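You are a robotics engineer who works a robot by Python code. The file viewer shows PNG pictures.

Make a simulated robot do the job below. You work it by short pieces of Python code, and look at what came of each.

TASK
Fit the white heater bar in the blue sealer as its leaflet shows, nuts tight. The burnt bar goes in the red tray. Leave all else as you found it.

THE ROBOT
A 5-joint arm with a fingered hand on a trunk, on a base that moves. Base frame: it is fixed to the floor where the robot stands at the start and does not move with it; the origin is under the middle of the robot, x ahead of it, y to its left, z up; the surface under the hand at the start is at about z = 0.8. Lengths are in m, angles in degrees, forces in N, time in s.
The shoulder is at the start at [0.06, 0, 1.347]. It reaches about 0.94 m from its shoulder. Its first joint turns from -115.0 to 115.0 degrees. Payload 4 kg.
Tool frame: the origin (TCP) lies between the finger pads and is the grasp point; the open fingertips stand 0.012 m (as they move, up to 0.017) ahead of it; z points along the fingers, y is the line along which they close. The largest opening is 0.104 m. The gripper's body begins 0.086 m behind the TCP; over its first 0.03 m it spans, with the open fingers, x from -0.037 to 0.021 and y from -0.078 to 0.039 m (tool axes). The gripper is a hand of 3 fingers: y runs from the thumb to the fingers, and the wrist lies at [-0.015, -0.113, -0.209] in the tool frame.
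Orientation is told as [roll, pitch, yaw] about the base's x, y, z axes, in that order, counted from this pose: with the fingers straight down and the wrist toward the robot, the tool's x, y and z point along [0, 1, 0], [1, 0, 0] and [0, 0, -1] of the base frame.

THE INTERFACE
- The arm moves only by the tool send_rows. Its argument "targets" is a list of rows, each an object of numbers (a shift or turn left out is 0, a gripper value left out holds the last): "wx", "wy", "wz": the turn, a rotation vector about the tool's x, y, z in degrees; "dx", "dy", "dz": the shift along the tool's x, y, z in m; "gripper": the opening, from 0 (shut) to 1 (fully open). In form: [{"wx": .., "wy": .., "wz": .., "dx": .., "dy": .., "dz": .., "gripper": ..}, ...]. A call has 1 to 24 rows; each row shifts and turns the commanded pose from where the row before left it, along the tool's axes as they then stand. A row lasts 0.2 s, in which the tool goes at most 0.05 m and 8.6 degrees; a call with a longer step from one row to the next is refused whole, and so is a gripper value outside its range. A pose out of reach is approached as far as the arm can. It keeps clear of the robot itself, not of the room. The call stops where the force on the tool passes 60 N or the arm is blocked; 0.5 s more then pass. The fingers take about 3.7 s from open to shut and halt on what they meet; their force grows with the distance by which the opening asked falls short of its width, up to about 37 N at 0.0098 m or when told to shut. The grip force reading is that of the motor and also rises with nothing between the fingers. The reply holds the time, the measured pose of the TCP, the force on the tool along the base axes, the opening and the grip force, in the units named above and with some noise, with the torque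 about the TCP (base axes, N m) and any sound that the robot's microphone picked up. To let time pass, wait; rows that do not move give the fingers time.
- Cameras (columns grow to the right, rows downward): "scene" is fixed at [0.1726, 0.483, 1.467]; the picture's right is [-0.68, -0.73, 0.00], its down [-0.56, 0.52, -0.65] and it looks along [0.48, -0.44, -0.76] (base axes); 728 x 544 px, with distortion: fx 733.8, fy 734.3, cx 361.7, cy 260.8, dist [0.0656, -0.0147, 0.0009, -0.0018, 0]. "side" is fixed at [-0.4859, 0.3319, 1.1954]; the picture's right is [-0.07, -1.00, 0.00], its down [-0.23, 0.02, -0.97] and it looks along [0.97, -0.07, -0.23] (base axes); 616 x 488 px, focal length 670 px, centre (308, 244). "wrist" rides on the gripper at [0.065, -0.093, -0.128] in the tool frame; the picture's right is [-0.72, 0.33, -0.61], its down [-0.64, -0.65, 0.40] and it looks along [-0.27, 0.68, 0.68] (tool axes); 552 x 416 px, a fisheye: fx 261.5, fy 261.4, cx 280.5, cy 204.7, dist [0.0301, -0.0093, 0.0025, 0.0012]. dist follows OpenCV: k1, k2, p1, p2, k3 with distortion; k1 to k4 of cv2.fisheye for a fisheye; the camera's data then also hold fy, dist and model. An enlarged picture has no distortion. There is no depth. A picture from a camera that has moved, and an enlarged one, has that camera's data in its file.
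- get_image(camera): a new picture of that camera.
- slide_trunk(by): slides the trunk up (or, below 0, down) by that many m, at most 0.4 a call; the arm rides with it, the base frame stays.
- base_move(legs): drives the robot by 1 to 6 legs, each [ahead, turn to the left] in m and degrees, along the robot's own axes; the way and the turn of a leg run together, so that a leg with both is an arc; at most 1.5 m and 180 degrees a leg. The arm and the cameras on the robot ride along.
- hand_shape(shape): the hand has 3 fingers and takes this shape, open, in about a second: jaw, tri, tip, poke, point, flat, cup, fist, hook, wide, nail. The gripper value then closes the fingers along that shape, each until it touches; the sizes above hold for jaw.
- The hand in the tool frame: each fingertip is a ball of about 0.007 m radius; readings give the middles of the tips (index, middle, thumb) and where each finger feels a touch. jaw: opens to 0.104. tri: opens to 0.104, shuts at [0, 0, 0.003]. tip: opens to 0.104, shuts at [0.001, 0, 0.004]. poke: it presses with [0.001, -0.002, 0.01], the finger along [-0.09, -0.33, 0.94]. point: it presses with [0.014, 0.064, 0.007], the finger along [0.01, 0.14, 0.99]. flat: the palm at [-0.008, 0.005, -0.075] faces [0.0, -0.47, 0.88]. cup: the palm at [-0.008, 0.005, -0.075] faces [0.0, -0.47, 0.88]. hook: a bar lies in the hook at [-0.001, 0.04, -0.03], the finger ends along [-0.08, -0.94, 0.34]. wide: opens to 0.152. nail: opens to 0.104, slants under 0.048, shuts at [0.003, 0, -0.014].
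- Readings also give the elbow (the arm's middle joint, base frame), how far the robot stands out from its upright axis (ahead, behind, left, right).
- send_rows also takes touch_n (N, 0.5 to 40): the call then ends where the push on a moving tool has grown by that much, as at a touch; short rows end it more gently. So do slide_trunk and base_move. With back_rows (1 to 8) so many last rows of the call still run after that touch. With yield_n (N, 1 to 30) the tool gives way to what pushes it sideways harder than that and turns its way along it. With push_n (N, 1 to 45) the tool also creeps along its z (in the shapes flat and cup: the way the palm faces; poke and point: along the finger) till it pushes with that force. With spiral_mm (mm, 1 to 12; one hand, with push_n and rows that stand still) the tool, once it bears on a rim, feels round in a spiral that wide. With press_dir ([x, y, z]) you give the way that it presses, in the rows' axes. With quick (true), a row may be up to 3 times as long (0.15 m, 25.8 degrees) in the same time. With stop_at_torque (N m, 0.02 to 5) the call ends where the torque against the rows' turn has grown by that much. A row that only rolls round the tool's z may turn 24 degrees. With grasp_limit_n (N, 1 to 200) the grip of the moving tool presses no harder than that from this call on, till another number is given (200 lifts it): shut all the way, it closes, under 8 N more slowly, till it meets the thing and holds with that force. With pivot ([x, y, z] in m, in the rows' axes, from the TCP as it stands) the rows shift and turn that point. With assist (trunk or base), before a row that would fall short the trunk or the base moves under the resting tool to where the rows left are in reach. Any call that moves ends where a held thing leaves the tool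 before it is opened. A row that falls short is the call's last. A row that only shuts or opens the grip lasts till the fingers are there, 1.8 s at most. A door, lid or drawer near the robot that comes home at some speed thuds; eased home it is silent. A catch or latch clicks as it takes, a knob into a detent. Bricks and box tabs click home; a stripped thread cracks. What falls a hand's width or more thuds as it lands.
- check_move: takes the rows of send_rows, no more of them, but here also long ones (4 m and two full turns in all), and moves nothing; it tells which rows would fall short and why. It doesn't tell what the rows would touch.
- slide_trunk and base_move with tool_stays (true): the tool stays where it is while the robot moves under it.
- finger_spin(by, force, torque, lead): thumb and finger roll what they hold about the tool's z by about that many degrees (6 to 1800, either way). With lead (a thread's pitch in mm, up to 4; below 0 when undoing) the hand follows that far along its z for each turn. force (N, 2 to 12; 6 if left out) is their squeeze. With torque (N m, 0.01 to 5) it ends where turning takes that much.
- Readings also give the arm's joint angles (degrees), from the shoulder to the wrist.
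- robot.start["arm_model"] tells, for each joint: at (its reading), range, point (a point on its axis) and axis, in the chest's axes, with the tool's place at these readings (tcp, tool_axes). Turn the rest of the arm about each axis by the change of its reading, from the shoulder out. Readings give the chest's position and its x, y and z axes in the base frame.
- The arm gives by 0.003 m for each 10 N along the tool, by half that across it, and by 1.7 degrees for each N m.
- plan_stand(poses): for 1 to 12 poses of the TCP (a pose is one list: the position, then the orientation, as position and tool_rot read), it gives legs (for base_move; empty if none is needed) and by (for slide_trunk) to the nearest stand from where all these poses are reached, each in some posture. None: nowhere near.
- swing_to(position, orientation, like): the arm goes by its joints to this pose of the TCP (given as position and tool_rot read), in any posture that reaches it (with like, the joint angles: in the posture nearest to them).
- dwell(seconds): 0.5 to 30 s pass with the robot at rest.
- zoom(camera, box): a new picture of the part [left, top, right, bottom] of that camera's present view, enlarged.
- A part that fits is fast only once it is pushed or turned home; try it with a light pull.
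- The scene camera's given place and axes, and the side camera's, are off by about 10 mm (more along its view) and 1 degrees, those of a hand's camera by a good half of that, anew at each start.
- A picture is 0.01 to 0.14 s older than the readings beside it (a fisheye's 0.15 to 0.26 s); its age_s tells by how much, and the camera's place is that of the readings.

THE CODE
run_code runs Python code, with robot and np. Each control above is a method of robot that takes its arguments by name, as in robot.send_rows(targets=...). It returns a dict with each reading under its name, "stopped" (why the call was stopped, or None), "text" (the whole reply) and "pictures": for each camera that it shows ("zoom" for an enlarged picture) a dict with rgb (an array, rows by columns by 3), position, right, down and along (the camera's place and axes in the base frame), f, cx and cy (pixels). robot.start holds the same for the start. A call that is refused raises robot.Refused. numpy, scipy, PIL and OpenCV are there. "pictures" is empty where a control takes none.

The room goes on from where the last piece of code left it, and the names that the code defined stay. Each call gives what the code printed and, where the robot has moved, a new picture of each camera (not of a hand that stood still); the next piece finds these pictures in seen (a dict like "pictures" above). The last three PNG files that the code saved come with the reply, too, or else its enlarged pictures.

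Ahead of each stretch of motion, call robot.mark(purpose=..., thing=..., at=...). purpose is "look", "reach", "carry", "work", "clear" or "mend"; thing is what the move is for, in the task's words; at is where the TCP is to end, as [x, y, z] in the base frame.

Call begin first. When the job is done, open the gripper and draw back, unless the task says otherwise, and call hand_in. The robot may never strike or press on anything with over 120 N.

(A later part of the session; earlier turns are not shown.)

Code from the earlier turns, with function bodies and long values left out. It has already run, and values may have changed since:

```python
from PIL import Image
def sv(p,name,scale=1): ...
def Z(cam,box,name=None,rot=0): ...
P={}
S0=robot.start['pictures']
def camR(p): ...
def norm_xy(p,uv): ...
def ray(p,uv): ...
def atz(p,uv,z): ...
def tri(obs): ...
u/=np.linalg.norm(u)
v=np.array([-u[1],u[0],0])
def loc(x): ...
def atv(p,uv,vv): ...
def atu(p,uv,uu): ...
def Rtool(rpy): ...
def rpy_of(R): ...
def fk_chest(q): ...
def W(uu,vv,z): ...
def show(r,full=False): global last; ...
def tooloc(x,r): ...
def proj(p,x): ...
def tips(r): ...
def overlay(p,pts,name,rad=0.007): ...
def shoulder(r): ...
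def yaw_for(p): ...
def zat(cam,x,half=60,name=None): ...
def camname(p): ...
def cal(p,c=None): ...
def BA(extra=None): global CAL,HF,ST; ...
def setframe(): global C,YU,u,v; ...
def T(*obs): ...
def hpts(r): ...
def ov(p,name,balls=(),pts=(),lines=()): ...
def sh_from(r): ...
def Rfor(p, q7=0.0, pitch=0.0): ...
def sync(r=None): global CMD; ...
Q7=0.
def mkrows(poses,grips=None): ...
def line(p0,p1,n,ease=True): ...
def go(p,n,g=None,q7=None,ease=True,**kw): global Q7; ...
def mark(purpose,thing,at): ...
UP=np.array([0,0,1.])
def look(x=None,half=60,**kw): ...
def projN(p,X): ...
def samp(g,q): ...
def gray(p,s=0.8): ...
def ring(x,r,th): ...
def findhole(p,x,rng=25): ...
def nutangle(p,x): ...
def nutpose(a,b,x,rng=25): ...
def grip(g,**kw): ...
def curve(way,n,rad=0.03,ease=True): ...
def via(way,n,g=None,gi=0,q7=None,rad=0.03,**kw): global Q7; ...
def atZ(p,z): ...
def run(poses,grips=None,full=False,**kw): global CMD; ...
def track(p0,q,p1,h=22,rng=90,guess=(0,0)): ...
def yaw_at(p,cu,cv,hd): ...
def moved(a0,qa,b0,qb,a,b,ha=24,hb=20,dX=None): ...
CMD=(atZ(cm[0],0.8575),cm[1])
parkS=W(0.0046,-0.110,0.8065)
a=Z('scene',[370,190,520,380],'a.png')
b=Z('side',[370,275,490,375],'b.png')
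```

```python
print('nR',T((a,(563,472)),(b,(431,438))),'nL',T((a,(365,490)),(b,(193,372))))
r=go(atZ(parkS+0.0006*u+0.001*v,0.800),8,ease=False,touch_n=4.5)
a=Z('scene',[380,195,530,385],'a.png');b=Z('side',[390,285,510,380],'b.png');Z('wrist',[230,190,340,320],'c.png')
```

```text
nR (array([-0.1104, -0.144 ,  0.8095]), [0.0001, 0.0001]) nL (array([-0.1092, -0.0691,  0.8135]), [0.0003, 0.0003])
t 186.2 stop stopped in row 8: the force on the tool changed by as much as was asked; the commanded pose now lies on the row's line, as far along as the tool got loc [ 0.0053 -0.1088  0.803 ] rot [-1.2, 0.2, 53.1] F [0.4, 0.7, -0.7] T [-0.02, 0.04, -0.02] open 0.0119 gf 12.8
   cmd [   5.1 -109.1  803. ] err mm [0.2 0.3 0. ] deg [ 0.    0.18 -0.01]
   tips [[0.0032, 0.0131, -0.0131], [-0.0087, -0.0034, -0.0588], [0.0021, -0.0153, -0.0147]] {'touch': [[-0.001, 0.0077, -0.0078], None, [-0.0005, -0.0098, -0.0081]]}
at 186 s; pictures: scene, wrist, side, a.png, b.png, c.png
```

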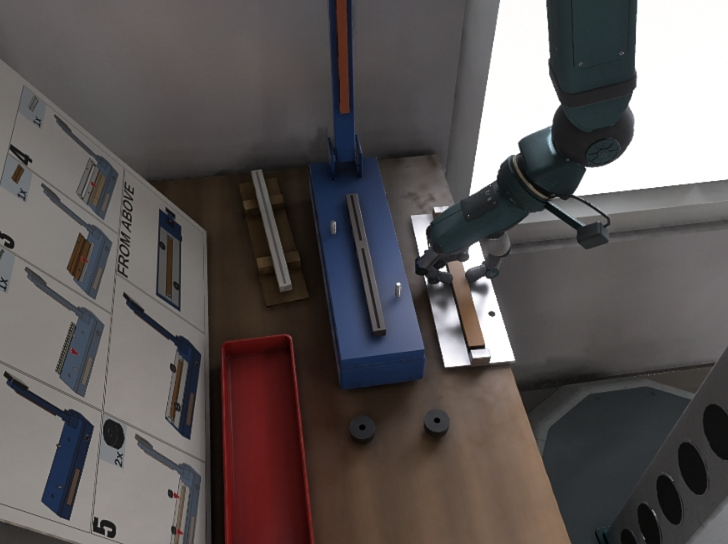

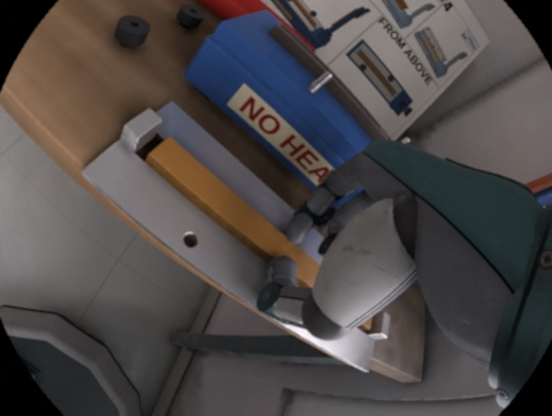

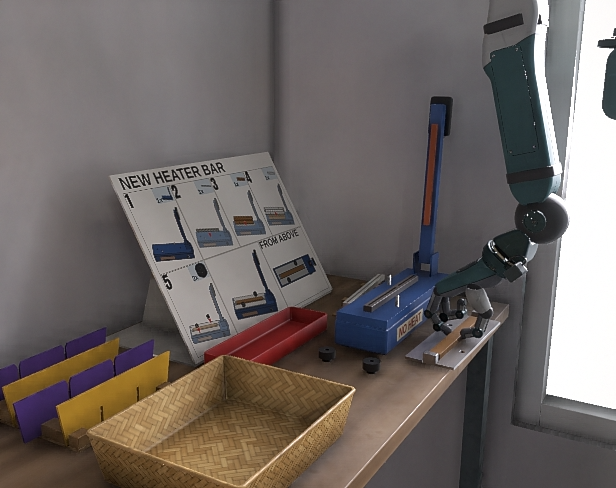

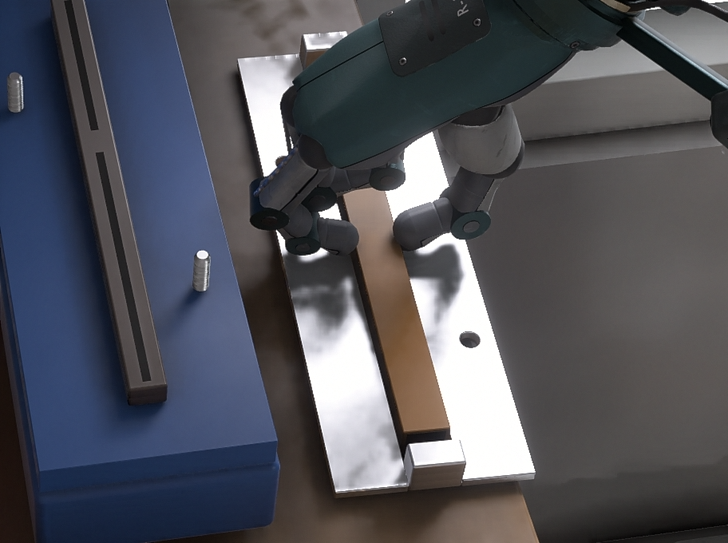

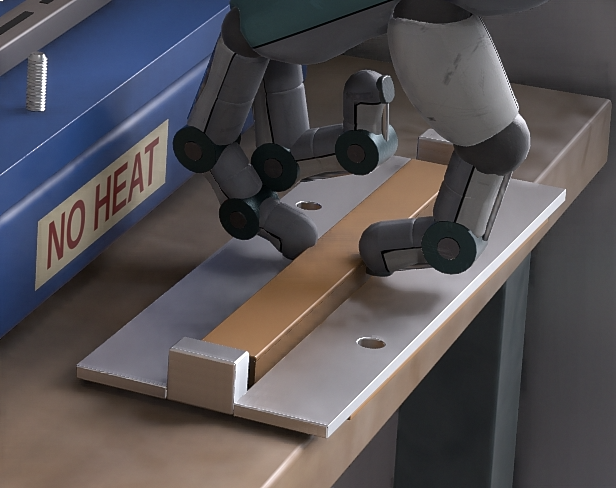

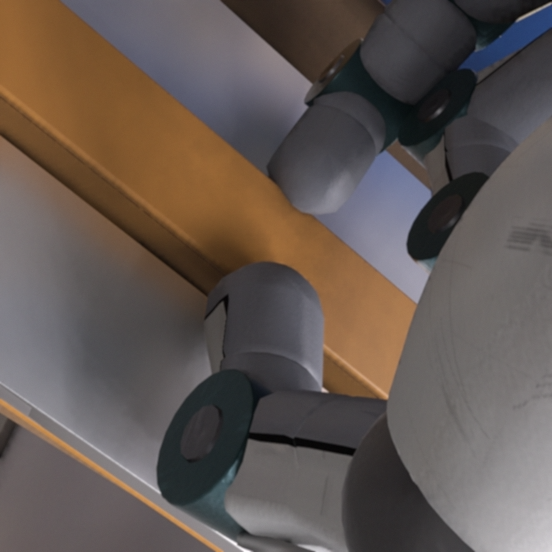

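```python
print('nR',T((a,(534,473)),(b,(327,426))),'nL',T((a,(336,492)),(b,(78,365))),'fL',T((a,(238,58)),(b,(357,147))))
mark('clear','cover with frame',CMD[0]+0.01*UP)
r=grip(0.26)
P['pk_s']=Z('scene',[410,280,530,370]);P['pk_d']=Z('side',[398,295,502,377],'c.png')
P['bb_sn']=Z('scene',[320,260,440,350],'a.png');P['bb_sf']=Z('scene',[300,175,420,265]);P['bb_d']=Z('side',[336,255,440,337]);P['bb_sm']=Z('scene',[310,215,430,305])
sv(P['bb_sf'],'b.png');sv(P['bb_d'],'c.png')
```

```text
nR (array([-0.1146, -0.1432,  0.8059]), [0.0, 0.0]) nL (array([-0.112 , -0.0687,  0.8069]), [0.0001, 0.0001]) fL (array([ 0.1161, -0.0783,  0.8047]), [0.0013, 0.0013])
t 187.3 stop None loc [ 0.0049 -0.1098  0.8014] rot [-1.2, 0.2, 53.1] F [-0.4, 0.4, 0.4] T [0.03, -0.01, 0.01] open 0.0273 gf 0.1
   cmd [   5.1 -109.1  803. ] err mm [-0.2 -0.7 -1.6] deg [ 0.    0.18 -0.01]
   tips [[0.002, 0.0209, -0.0149], [-0.0094, -0.0032, -0.0495], [0.0027, -0.021, -0.0151]] {'mean force': [0.28, 0.21, 0.07]}
at 187 s; pictures: scene, wrist, side, a.png, b.png, c.png
```

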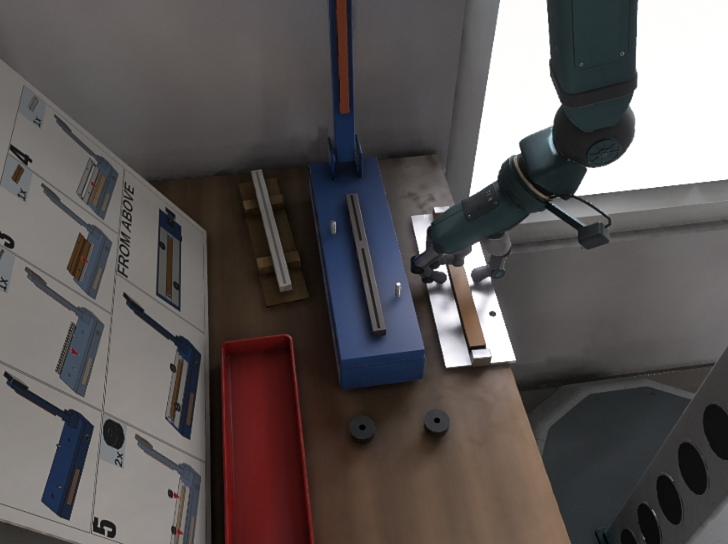

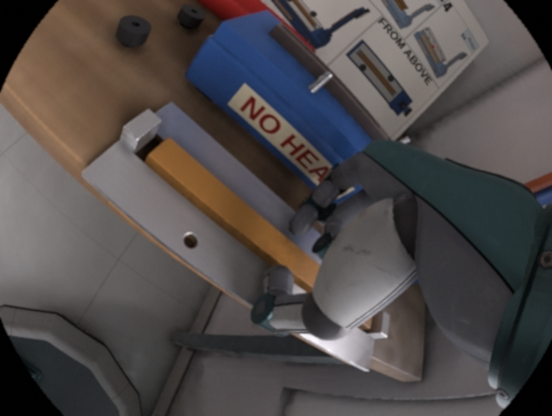

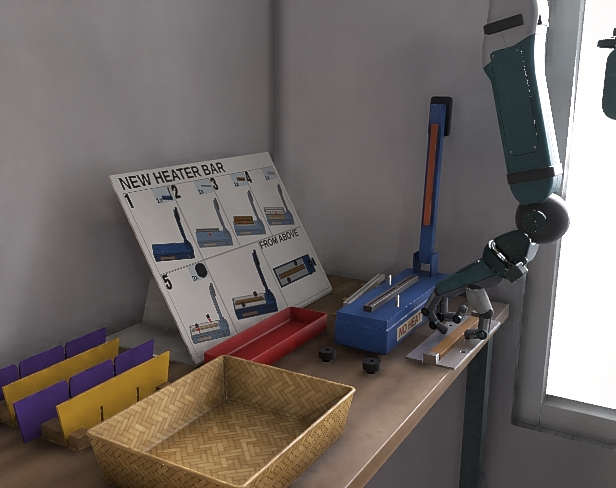

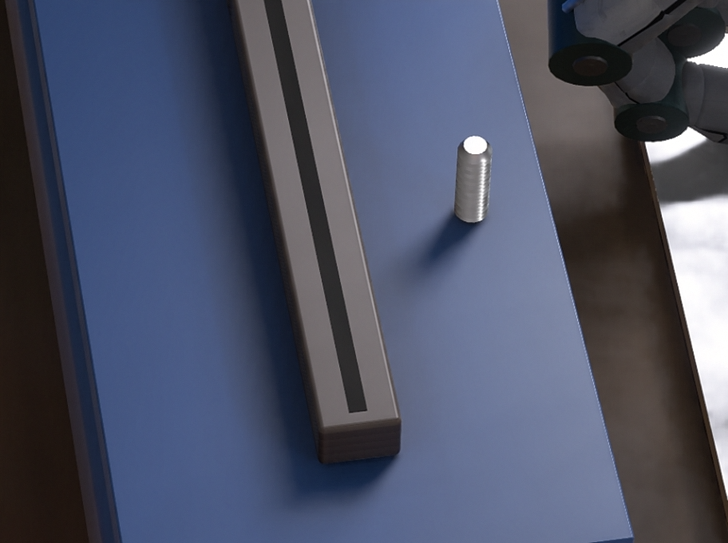

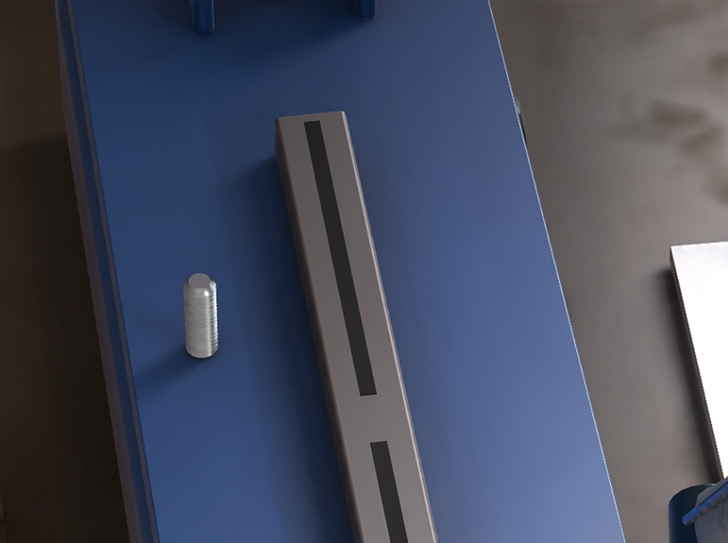

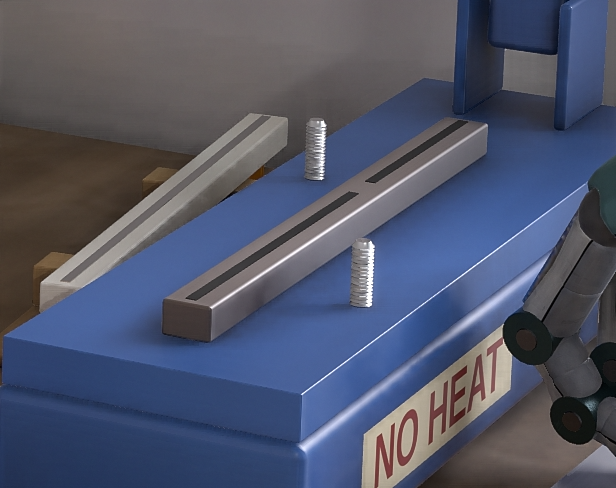

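```python
bbN=T(('bb_sn',(357.5,411.5)),('bb_d',(191.5,300)));bbF=T(('bb_sf',(312,121.5)),('bb_d',(463,120.5)));print(bbN,bbF)
print('gap',T(('bb_sf',(368.5,395)),('bb_d',(354,192))),T(('bb_sf',(378.5,442)),('bb_d',(370,182.5))))
print('corners',T(('bb_sn',(400,420)),('bb_d',(211,307))),T(('bb_sn',(318,427)),('bb_d',(163,299))),'bottom',T(('bb_sn',(399,454)),('bb_d',(210,342))))
stA=T(('bb_sn',(475.5,145)),('bb_d',(362.5,240)));stB=T(('bb_sf',(199.5,281)),('bb_d',(316,119.5)));print('studs',stA,stB)
P['wb_f']=Z('scene',[205,160,325,250],'a.png');P['wb_n']=Z('scene',[220,225,340,315],'b.png')
Image.fromarray(P['bb_d']['rgb'][90:350,20:320]).resize((1200,1040),Image.LANCZOS).save('c.png')
```

```text
(array([-0.0958,  0.0002,  0.8686]), [0.0001, 0.0001]) (array([0.096 , 0.0001, 0.8688]), [0.0, 0.0])
gap (array([0.0227, 0.0021, 0.8671]), [0.0026, 0.0026]) (array([ 0.013 , -0.0017,  0.8704]), [0.0027, 0.0027])
corners (array([-0.0985, -0.0064,  0.8687]), [0.0001, 0.0001]) (array([-0.0978,  0.0072,  0.8683]), [0.0001, 0.0001]) bottom (array([-0.0987, -0.0065,  0.8593]), [0.0002, 0.0002])
studs (array([-0.0497, -0.0278,  0.8767]), [0.0001, 0.0001]) (array([0.0493, 0.0277, 0.8766]), [0.0, 0.0])
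at 187 s; pictures: a.png, b.png, c.png
```

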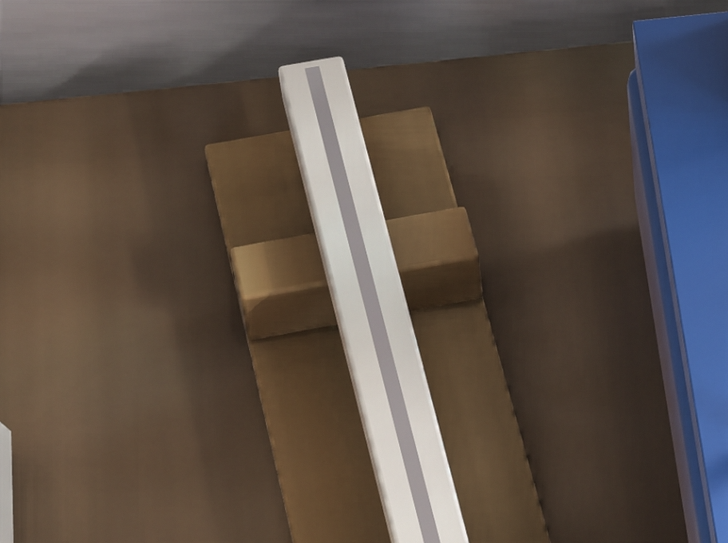

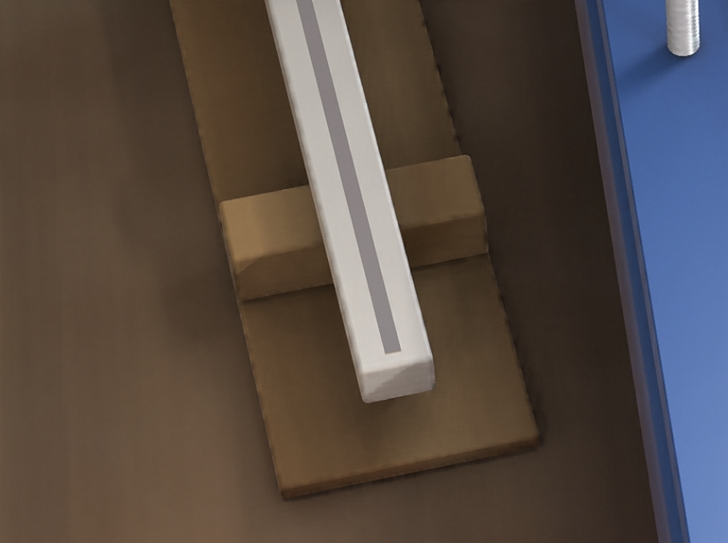

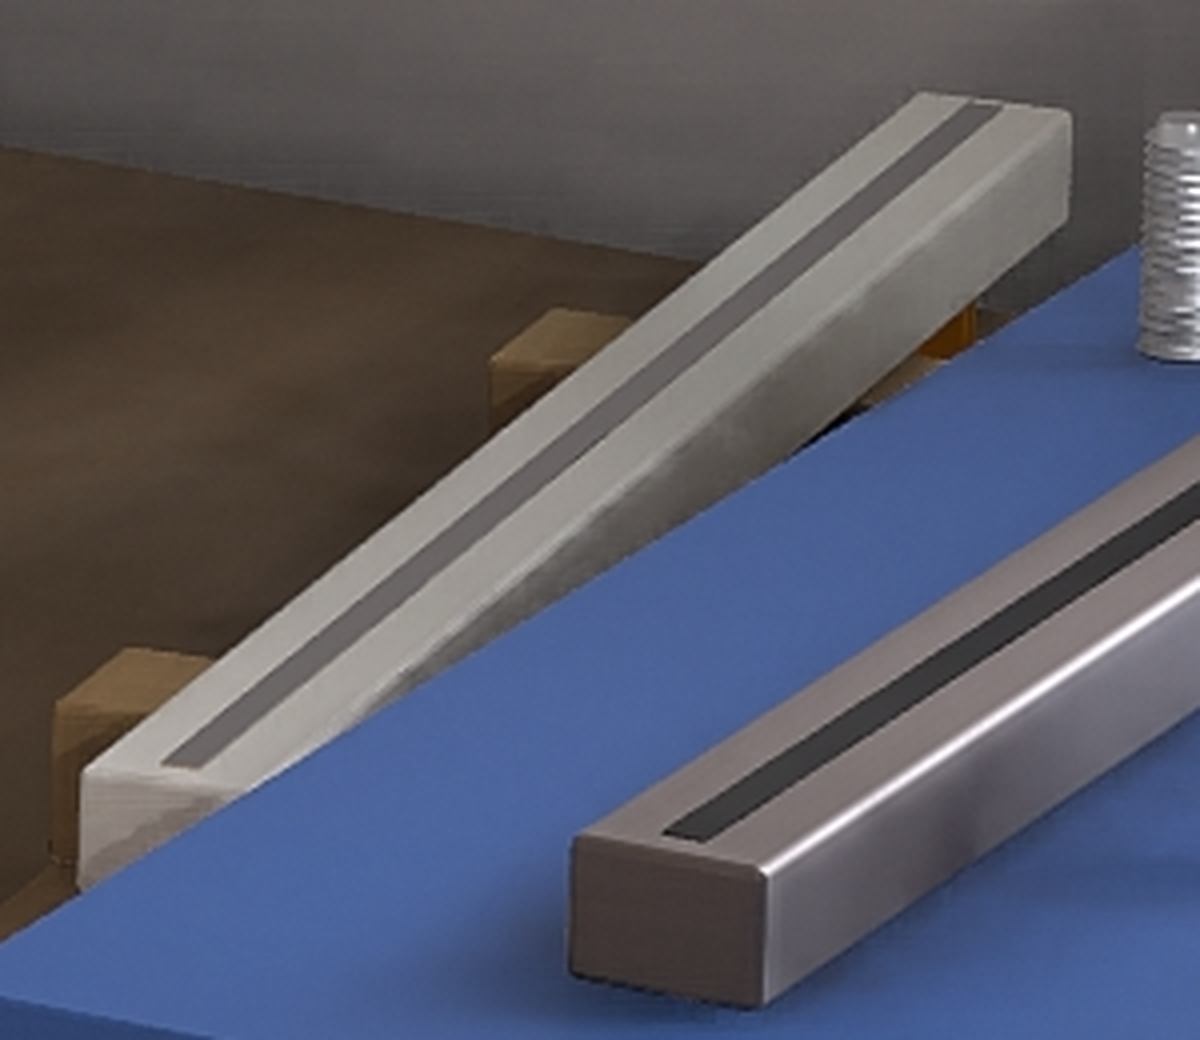

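```python
wbF=T(('wb_f',(312,67)),('bb_d',(20+987/4-.4,90+104/4-.4)));wbN=T(('wb_n',(393,352)),('bb_d',(20+180/4-.4,90+766/4-.4)));print(wbN,wbF,np.degrees(np.arctan2(*(wbF[0]-wbN[0])[1::-1])))
gO=W(0.0018,0.0012,0.8523)
mark('reach','burnt bar',gO)
r=via([atZ(CMD[0],0.890),atZ(gO,0.890),gO+0.012*UP],13,rad=[0.02,0.015],q7=-3.0)
a,b=look(W(0,0,0.875),60)
P['tray']=Z('scene',[200,320,360,544],'c.png')
```

```text
(array([0.0088, 0.088 , 0.8286]), [0.0, 0.0]) (array([0.1999, 0.1082, 0.8284]), [0.0001, 0.0001]) 6.023283711793547
t 190.4 stop None loc [0.0019 0.001  0.863 ] rot [-1.6, 0.2, 54.9] F [0.5, -0.6, -0.1] T [-0.02, 0.01, 0.01] open 0.0272 gf 0.2
   cmd [  1.8   1.2 864.3] err mm [ 0.1 -0.2 -1.3] deg [ 0.21  0.16 -0.45]
   tips [[0.002, 0.0209, -0.0149], [-0.0085, -0.0045, -0.0481], [0.0027, -0.021, -0.0151]] {}
at 190 s; pictures: scene, wrist, side, a.png, b.png, c.png
```

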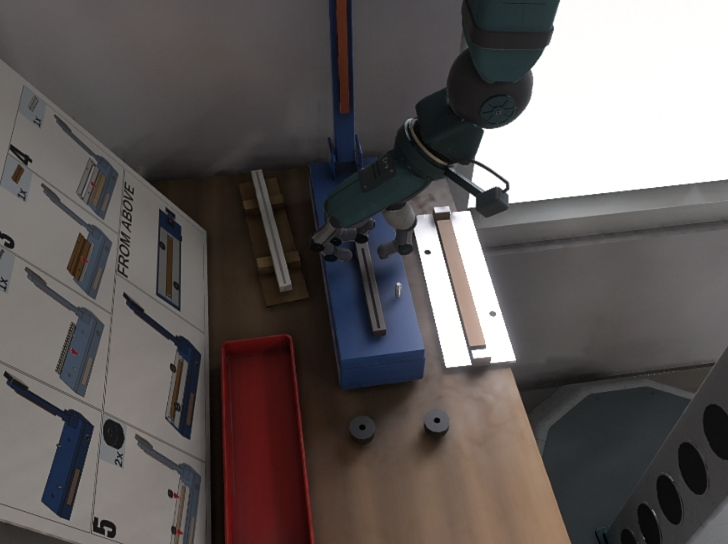

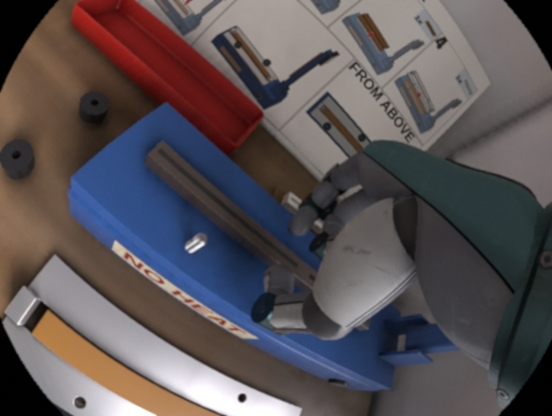

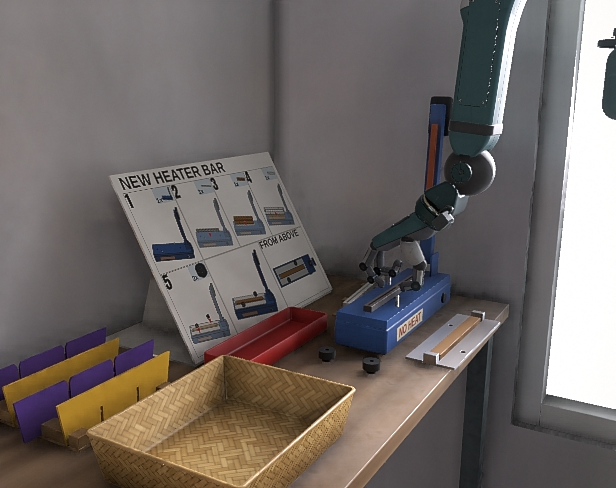

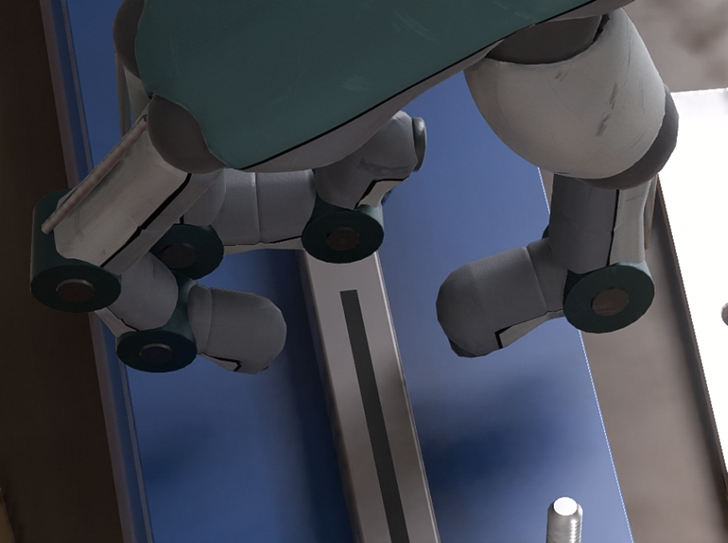

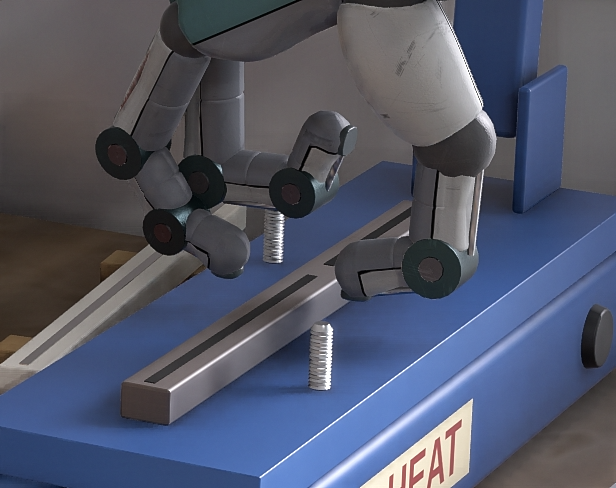

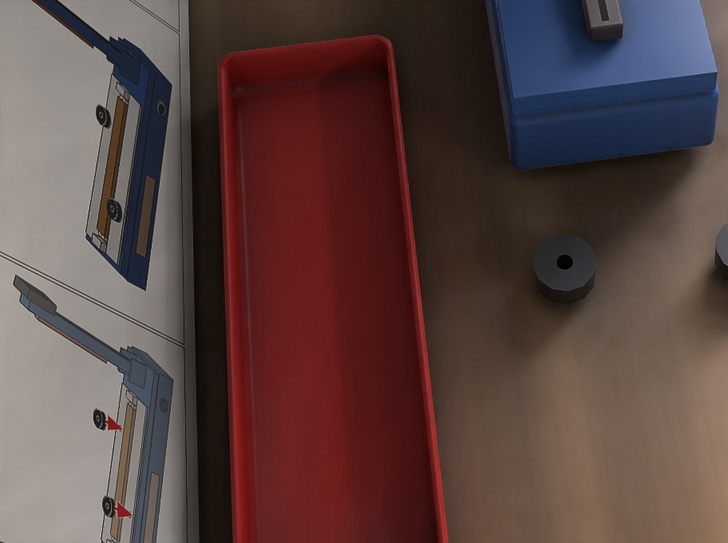

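```python
tj=T((a,(609,302)),(b,(430,269)));ij=T((a,(155,353)),(b,(161,233)));print(tj,ij)
d=(tj[0]+ij[0])/2-np.array([-7.4,-4.6,876.45])/1000;mid=np.array([-1.25,-1.85,870.8])/1000+d;print('mid',mid)
print('tray rim',[np.round(loc(atz(cal('tray'),q,0.831)),4) for q in [(300,41),(300,47),(219,80),(225,80),(233,540),(239,540),(395,60),(389,60),(449,540),(441,540)]])
print('tray left',T((S0['side'],(205,353)),(S0['wrist'],(196,143))),T((S0['side'],(326,313)),(S0['scene'],(291,336))),[np.round(loc(atz(P['h1w'],q,0.831)),4) for q in [(157,118),(201,43),(470,153),(470,212)]])
gO=CMD[0]+(-0.0025-mid[0])*u+(0.0001-mid[1])*v+(0.8667-mid[2])*UP
r=go(gO,4,touch_n=2.5,g=0.22)
r=grip(0.0,grasp_limit_n=22)
a,b=look(W(0,0,0.875),60)
```

```text
(array([-0.0106, -0.0426,  0.8834]), [0.0, 0.0]) (array([-0.008 ,  0.0376,  0.8806]), [0.0002, 0.0002])
mid [-0.0031  0.0002  0.8764]
tray rim [array([-0.0598,  0.1257,  0.831 ]), array([-0.0629,  0.1259,  0.831 ]), array([-0.0746,  0.1604,  0.831 ]), array([-0.075 ,  0.1579,  0.831 ]), array([-0.2691,  0.161 ,  0.831 ]), array([-0.2694,  0.1589,  0.831 ]), array([-0.0757,  0.0865,  0.831 ]), array([-0.0753,  0.089 ,  0.831 ]), array([-0.2805,  0.0864,  0.831 ]), array([-0.2801,  0.0891,  0.831 ])]
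tray left (array([-0.2943,  0.1581,  0.828 ]), [0.0011, 0.0011]) (array([-0.0662,  0.0881,  0.8319]), [0.0006, 0.0006]) [array([-0.3013,  0.0909,  0.831 ]), array([-0.3012,  0.158 ,  0.831 ]), array([-0.0647,  0.1621,  0.831 ]), array([-0.0644,  0.0938,  0.831 ])]
t 191.6 stop None loc [0.0038 0.0022 0.855 ] rot [-1.6, 0.2, 54.9] F [-0.2, 0.6, 0.3] T [-0.01, 0.02, 0.01] open 0.0232 gf 0.2
   cmd [  2.4   1.1 854.6] err mm [1.4 1.1 0.4] deg [ 0.21  0.16 -0.38]
   tips [[0.0022, 0.0198, -0.0144], [-0.0092, -0.0027, -0.0472], [0.0025, -0.0191, -0.0151]] {}
t 193.1 stop None loc [0.0039 0.0027 0.8553] rot [-1.6, 0.1, 54.9] F [1.7, 1.7, 1.8] T [-0.01, 0.03, -0.03] open 0.0082 gf 21.9
   cmd [  2.4   1.1 854.6] err mm [1.5 1.6 0.7] deg [ 0.21  0.06 -0.38]
   tips [[0.0042, 0.0113, -0.0133], [-0.0089, -0.0031, -0.0527], [0.0031, -0.013, -0.0152]] {'mean force': [0.85, 0.41, 0.48], 'touch': [[-0.0007, 0.006, -0.0078], None, [0.0001, -0.0084, -0.01]]}
at 193 s; pictures: scene, wrist, side, a.png, b.png
```

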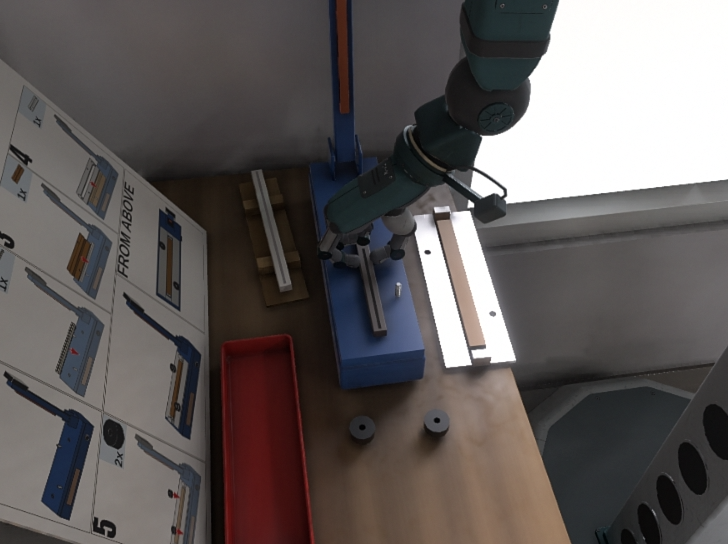

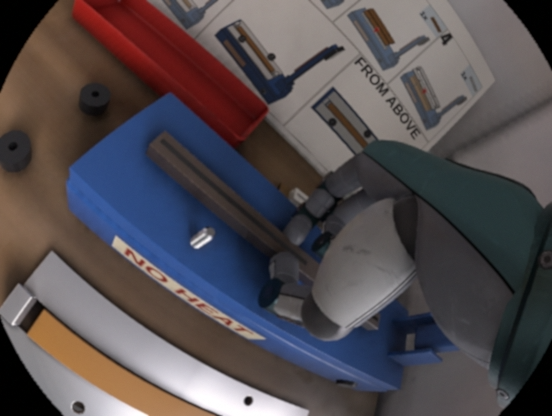

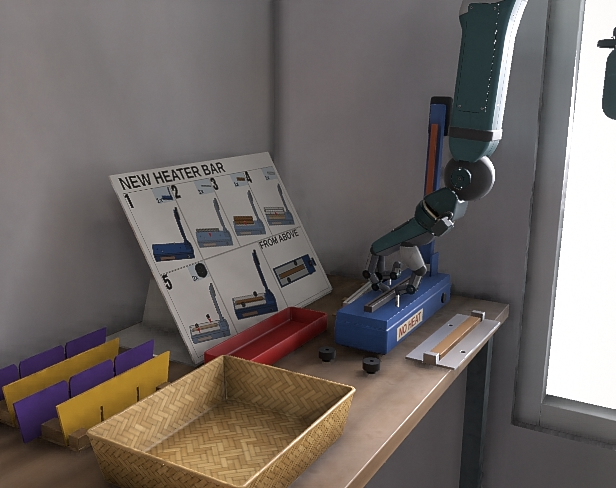

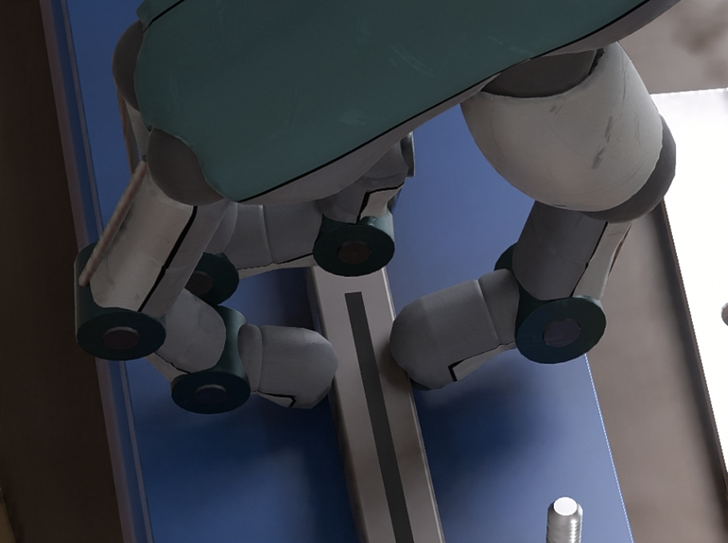

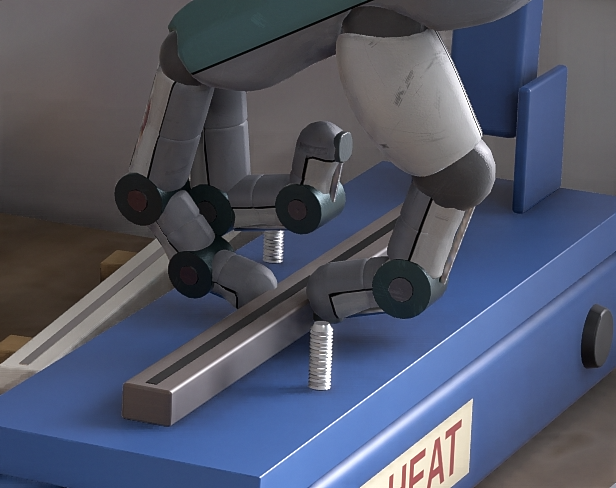

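```python
trayC=W(-0.181,0.124,0.82)
mark('carry','burnt bar',trayC)
r=go(gO+0.020*UP,5,touch_n=14,ease=False)
a=Z('scene',[300,170,450,360],'a.png');b=Z('side',[336,255,440,337],'b.png');Z('wrist',[130,110,340,320],'c.png')
```

```text
t 194.5 stop None loc [0.0025 0.0007 0.8731] rot [-1.6, 0.2, 54.9] F [-0.3, -0.3, -0.9] T [0.01, -0.03, 0.02] open 0.0077 gf 21.8
   cmd [  2.4   1.1 874.6] err mm [ 0.1 -0.4 -1.5] deg [ 0.21  0.16 -0.38]
   tips [[0.0029, 0.0109, -0.0127], [-0.0091, -0.0034, -0.0581], [0.0015, -0.0134, -0.0148]] {'touch': [[-0.0011, 0.0059, -0.0077], None, [-0.0001, -0.0073, -0.0096]]}
at 195 s; pictures: scene, wrist, side, a.png, b.png, c.png
```

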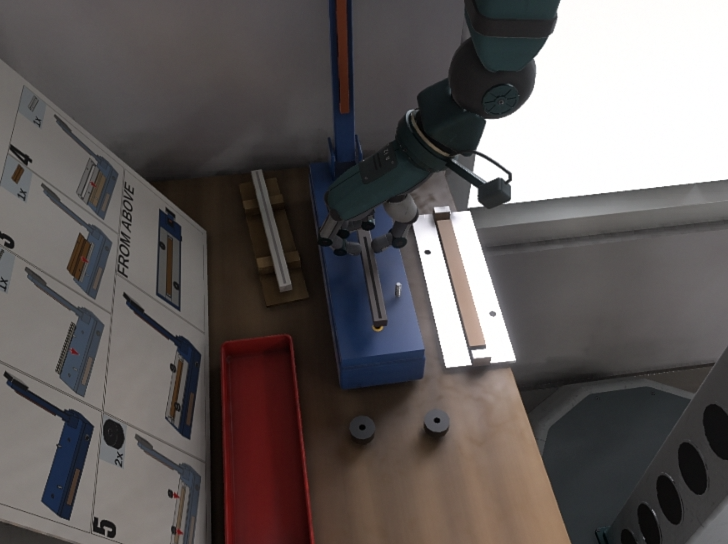

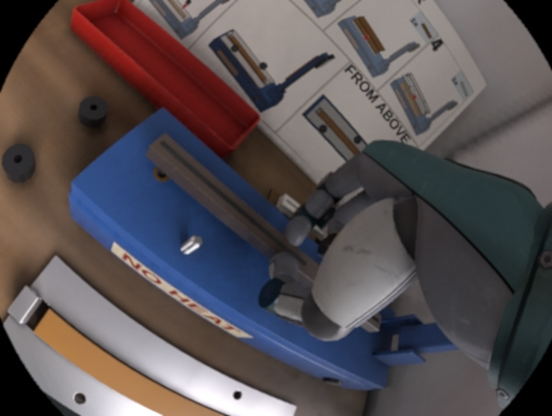

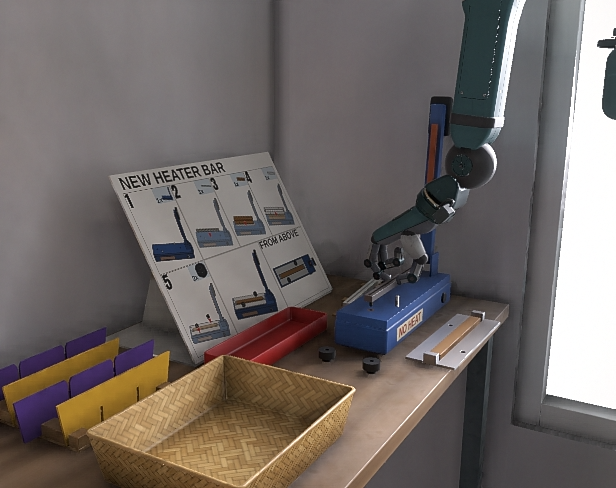

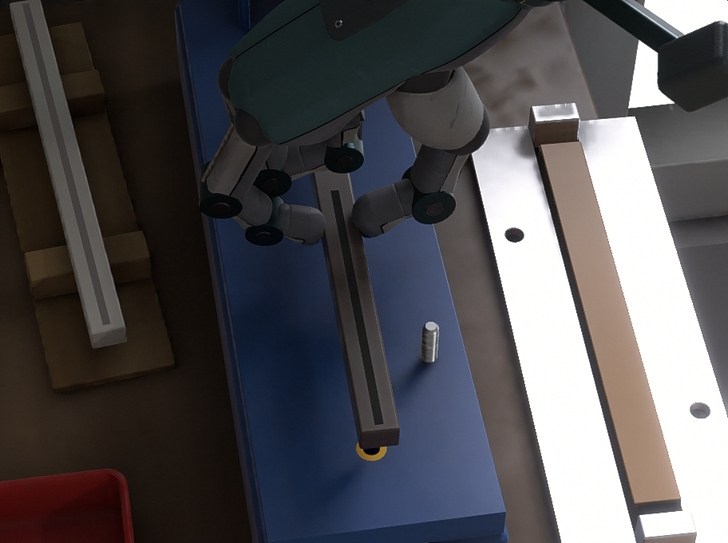

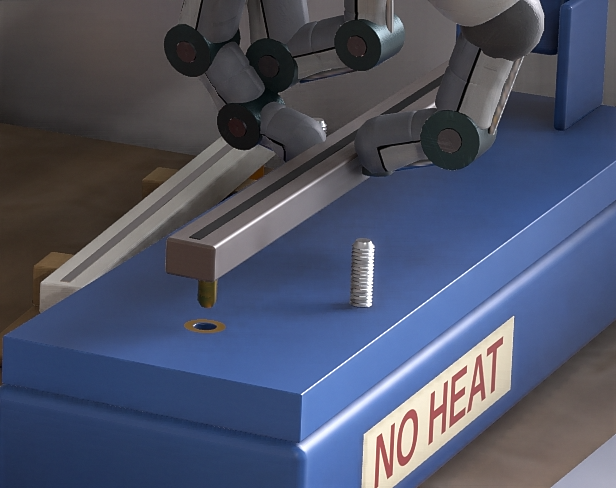

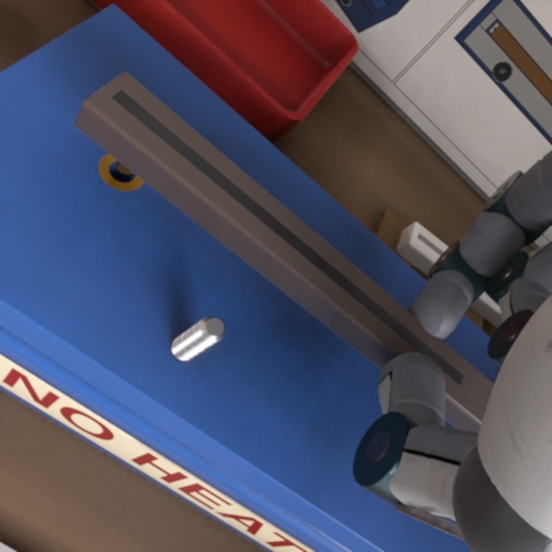

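```python
P['bo_s']=a;P['bo_d']=b
def via(way,n,g=None,gi=0,q7=None,rad=0.03,qspan=(.2,.8),**kw):
    global Q7
    q1=Q7 if q7 is None else q7
    pts=curve([CMD[0]]+list(way),n,rad);t=np.clip((np.linspace(0,1,n+1)[1:]-qspan[0])/(qspan[1]-qspan[0]),0,1);qs=Q7+(q1-Q7)*t;Q7=q1
    gs=[None]*n;gs[gi]=g
    return run([(x,Rfor(x,q)) for x,q in zip(pts,qs)],gs,**kw)
tr=W(-0.180,0.1235,0.825)
r=via([atZ(CMD[0],0.900),atZ(tr,0.900),atZ(tr,0.850)],16,rad=[0.012,0.02],q7=7,qspan=(.45,.9))
a=Z('scene',[190,320,380,544],'a.png');b=Z('side',[190,260,350,380],'b.png');P['sock_s']=Z('scene',[300,175,440,350],'c.png')
```

```text
t 198.0 stop None loc [-0.1797  0.1247  0.8487] rot [4.3, 0.2, 63.3] F [-0.7, -0.2, -0.6] T [-0.01, 0.03, -0.03] open 0.0072 gf 22.3
   cmd [-180.   123.5  850. ] err mm [ 0.3  1.2 -1.3] deg [ 0.09 -0.01 -0.33]
   tips [[0.0029, 0.0109, -0.0127], [-0.009, -0.0017, -0.0573], [0.0025, -0.0134, -0.0152]] {'touch': [[-0.0006, 0.006, -0.0074], None, [-0.0001, -0.0075, -0.0093]]}
at 198 s; pictures: scene, wrist, side, a.png, b.png, c.png
```

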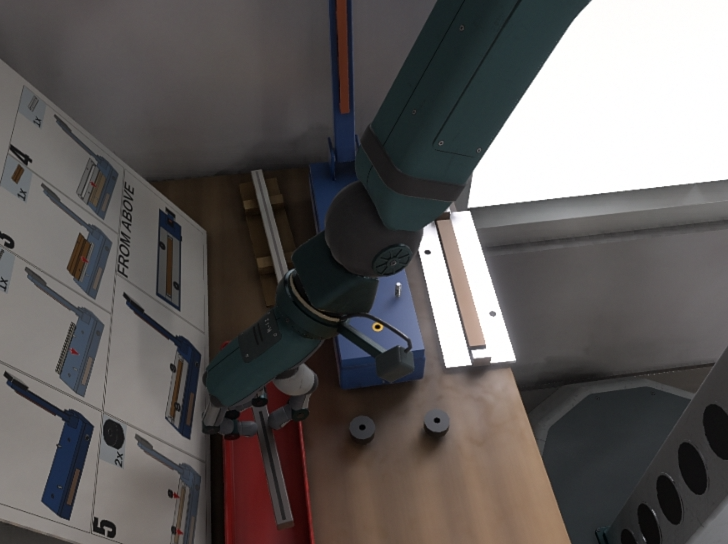

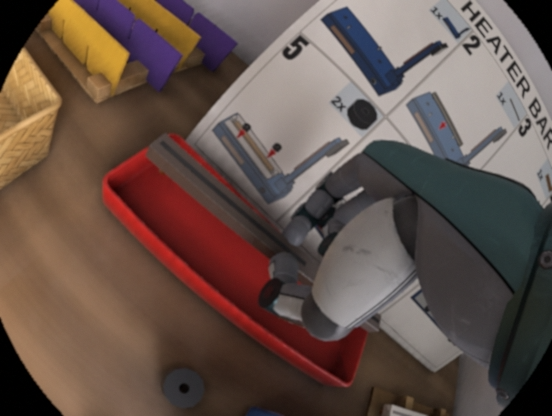

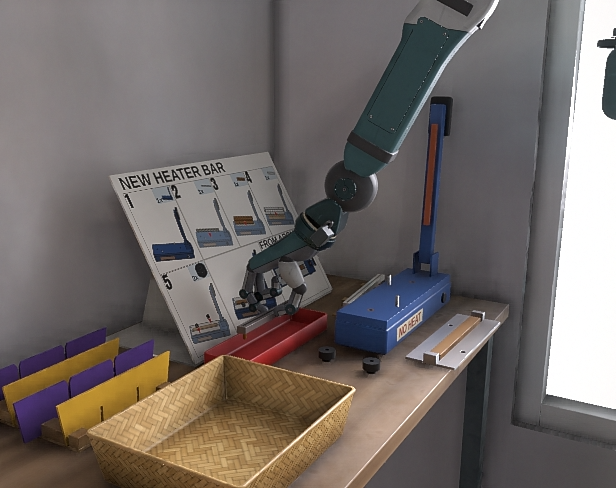

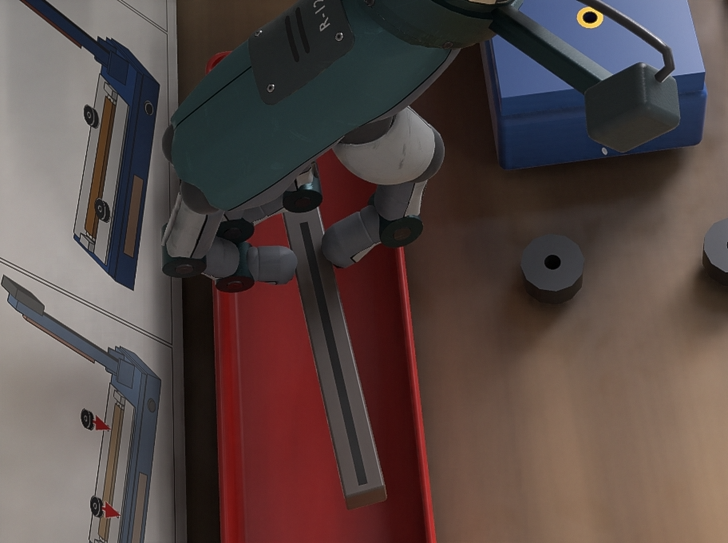

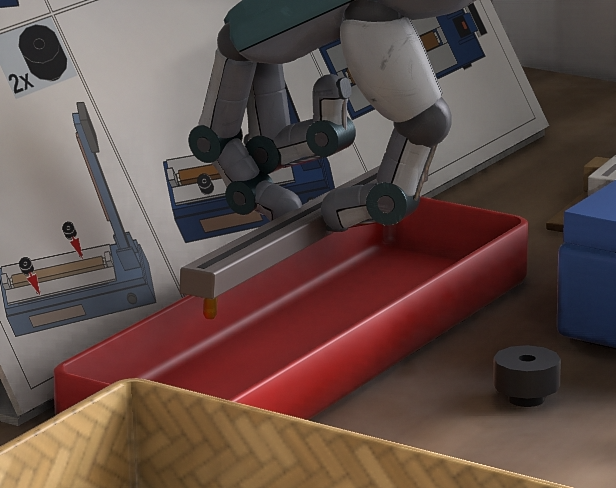

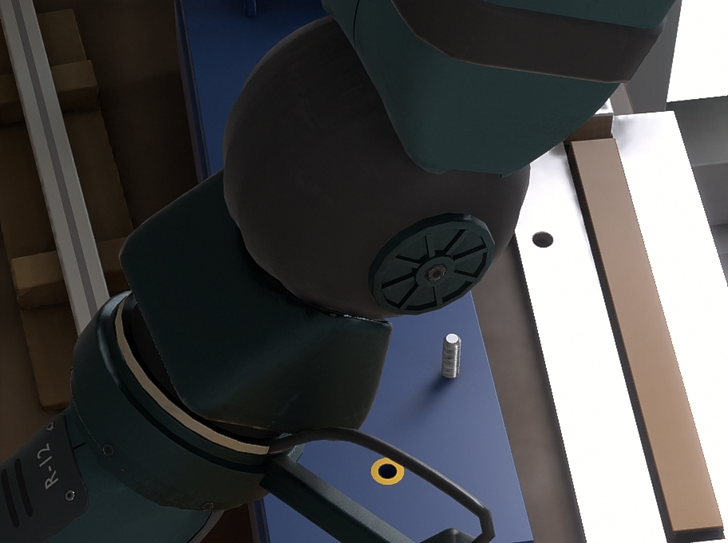

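```python
print('end',T((a,(362,485)),(b,(200,266))),'thumb joint',T((a,(402,235)),(b,(386,205))))
x,e=tri([(cal('sock_s'),(437,272)),(cal(seen['side']),(344,188))]);print('wrist cap',tooloc(x,last),e)
P['sock_d']=Z('side',[336,255,440,337],'c.png');P['sock_sn']=Z('scene',[320,260,440,350])
r=go(tr,7,touch_n=2,ease=False)
a=Z('scene',[190,320,380,544],'a.png');b=Z('side',[190,260,350,380],'b.png')
```

```text
end (array([-0.274 ,  0.1086,  0.8725]), [0.0001, 0.0001]) thumb joint (array([-0.1829,  0.0863,  0.8722]), [0.0001, 0.0001])
wrist cap [ 0.0252 -0.1191 -0.2082] [0.0002, 0.0002]
t 199.8 stop None loc [-0.1781  0.1234  0.8235] rot [4.3, 0.2, 63.3] F [-0.6, -0.1, -0.4] T [0.01, 0.0, -0.01] open 0.0072 gf 22.0
   cmd [-180.   123.5  825. ] err mm [ 1.9 -0.1 -1.5] deg [ 0.09 -0.01 -0.33]
   tips [[0.0029, 0.0109, -0.0127], [-0.009, -0.0017, -0.0573], [0.0025, -0.0134, -0.0152]] {'touch': [[-0.0011, 0.0052, -0.0073], None, [-0.0007, -0.0079, -0.0089]]}
at 200 s; pictures: scene, wrist, side, c.png, a.png, b.png
```

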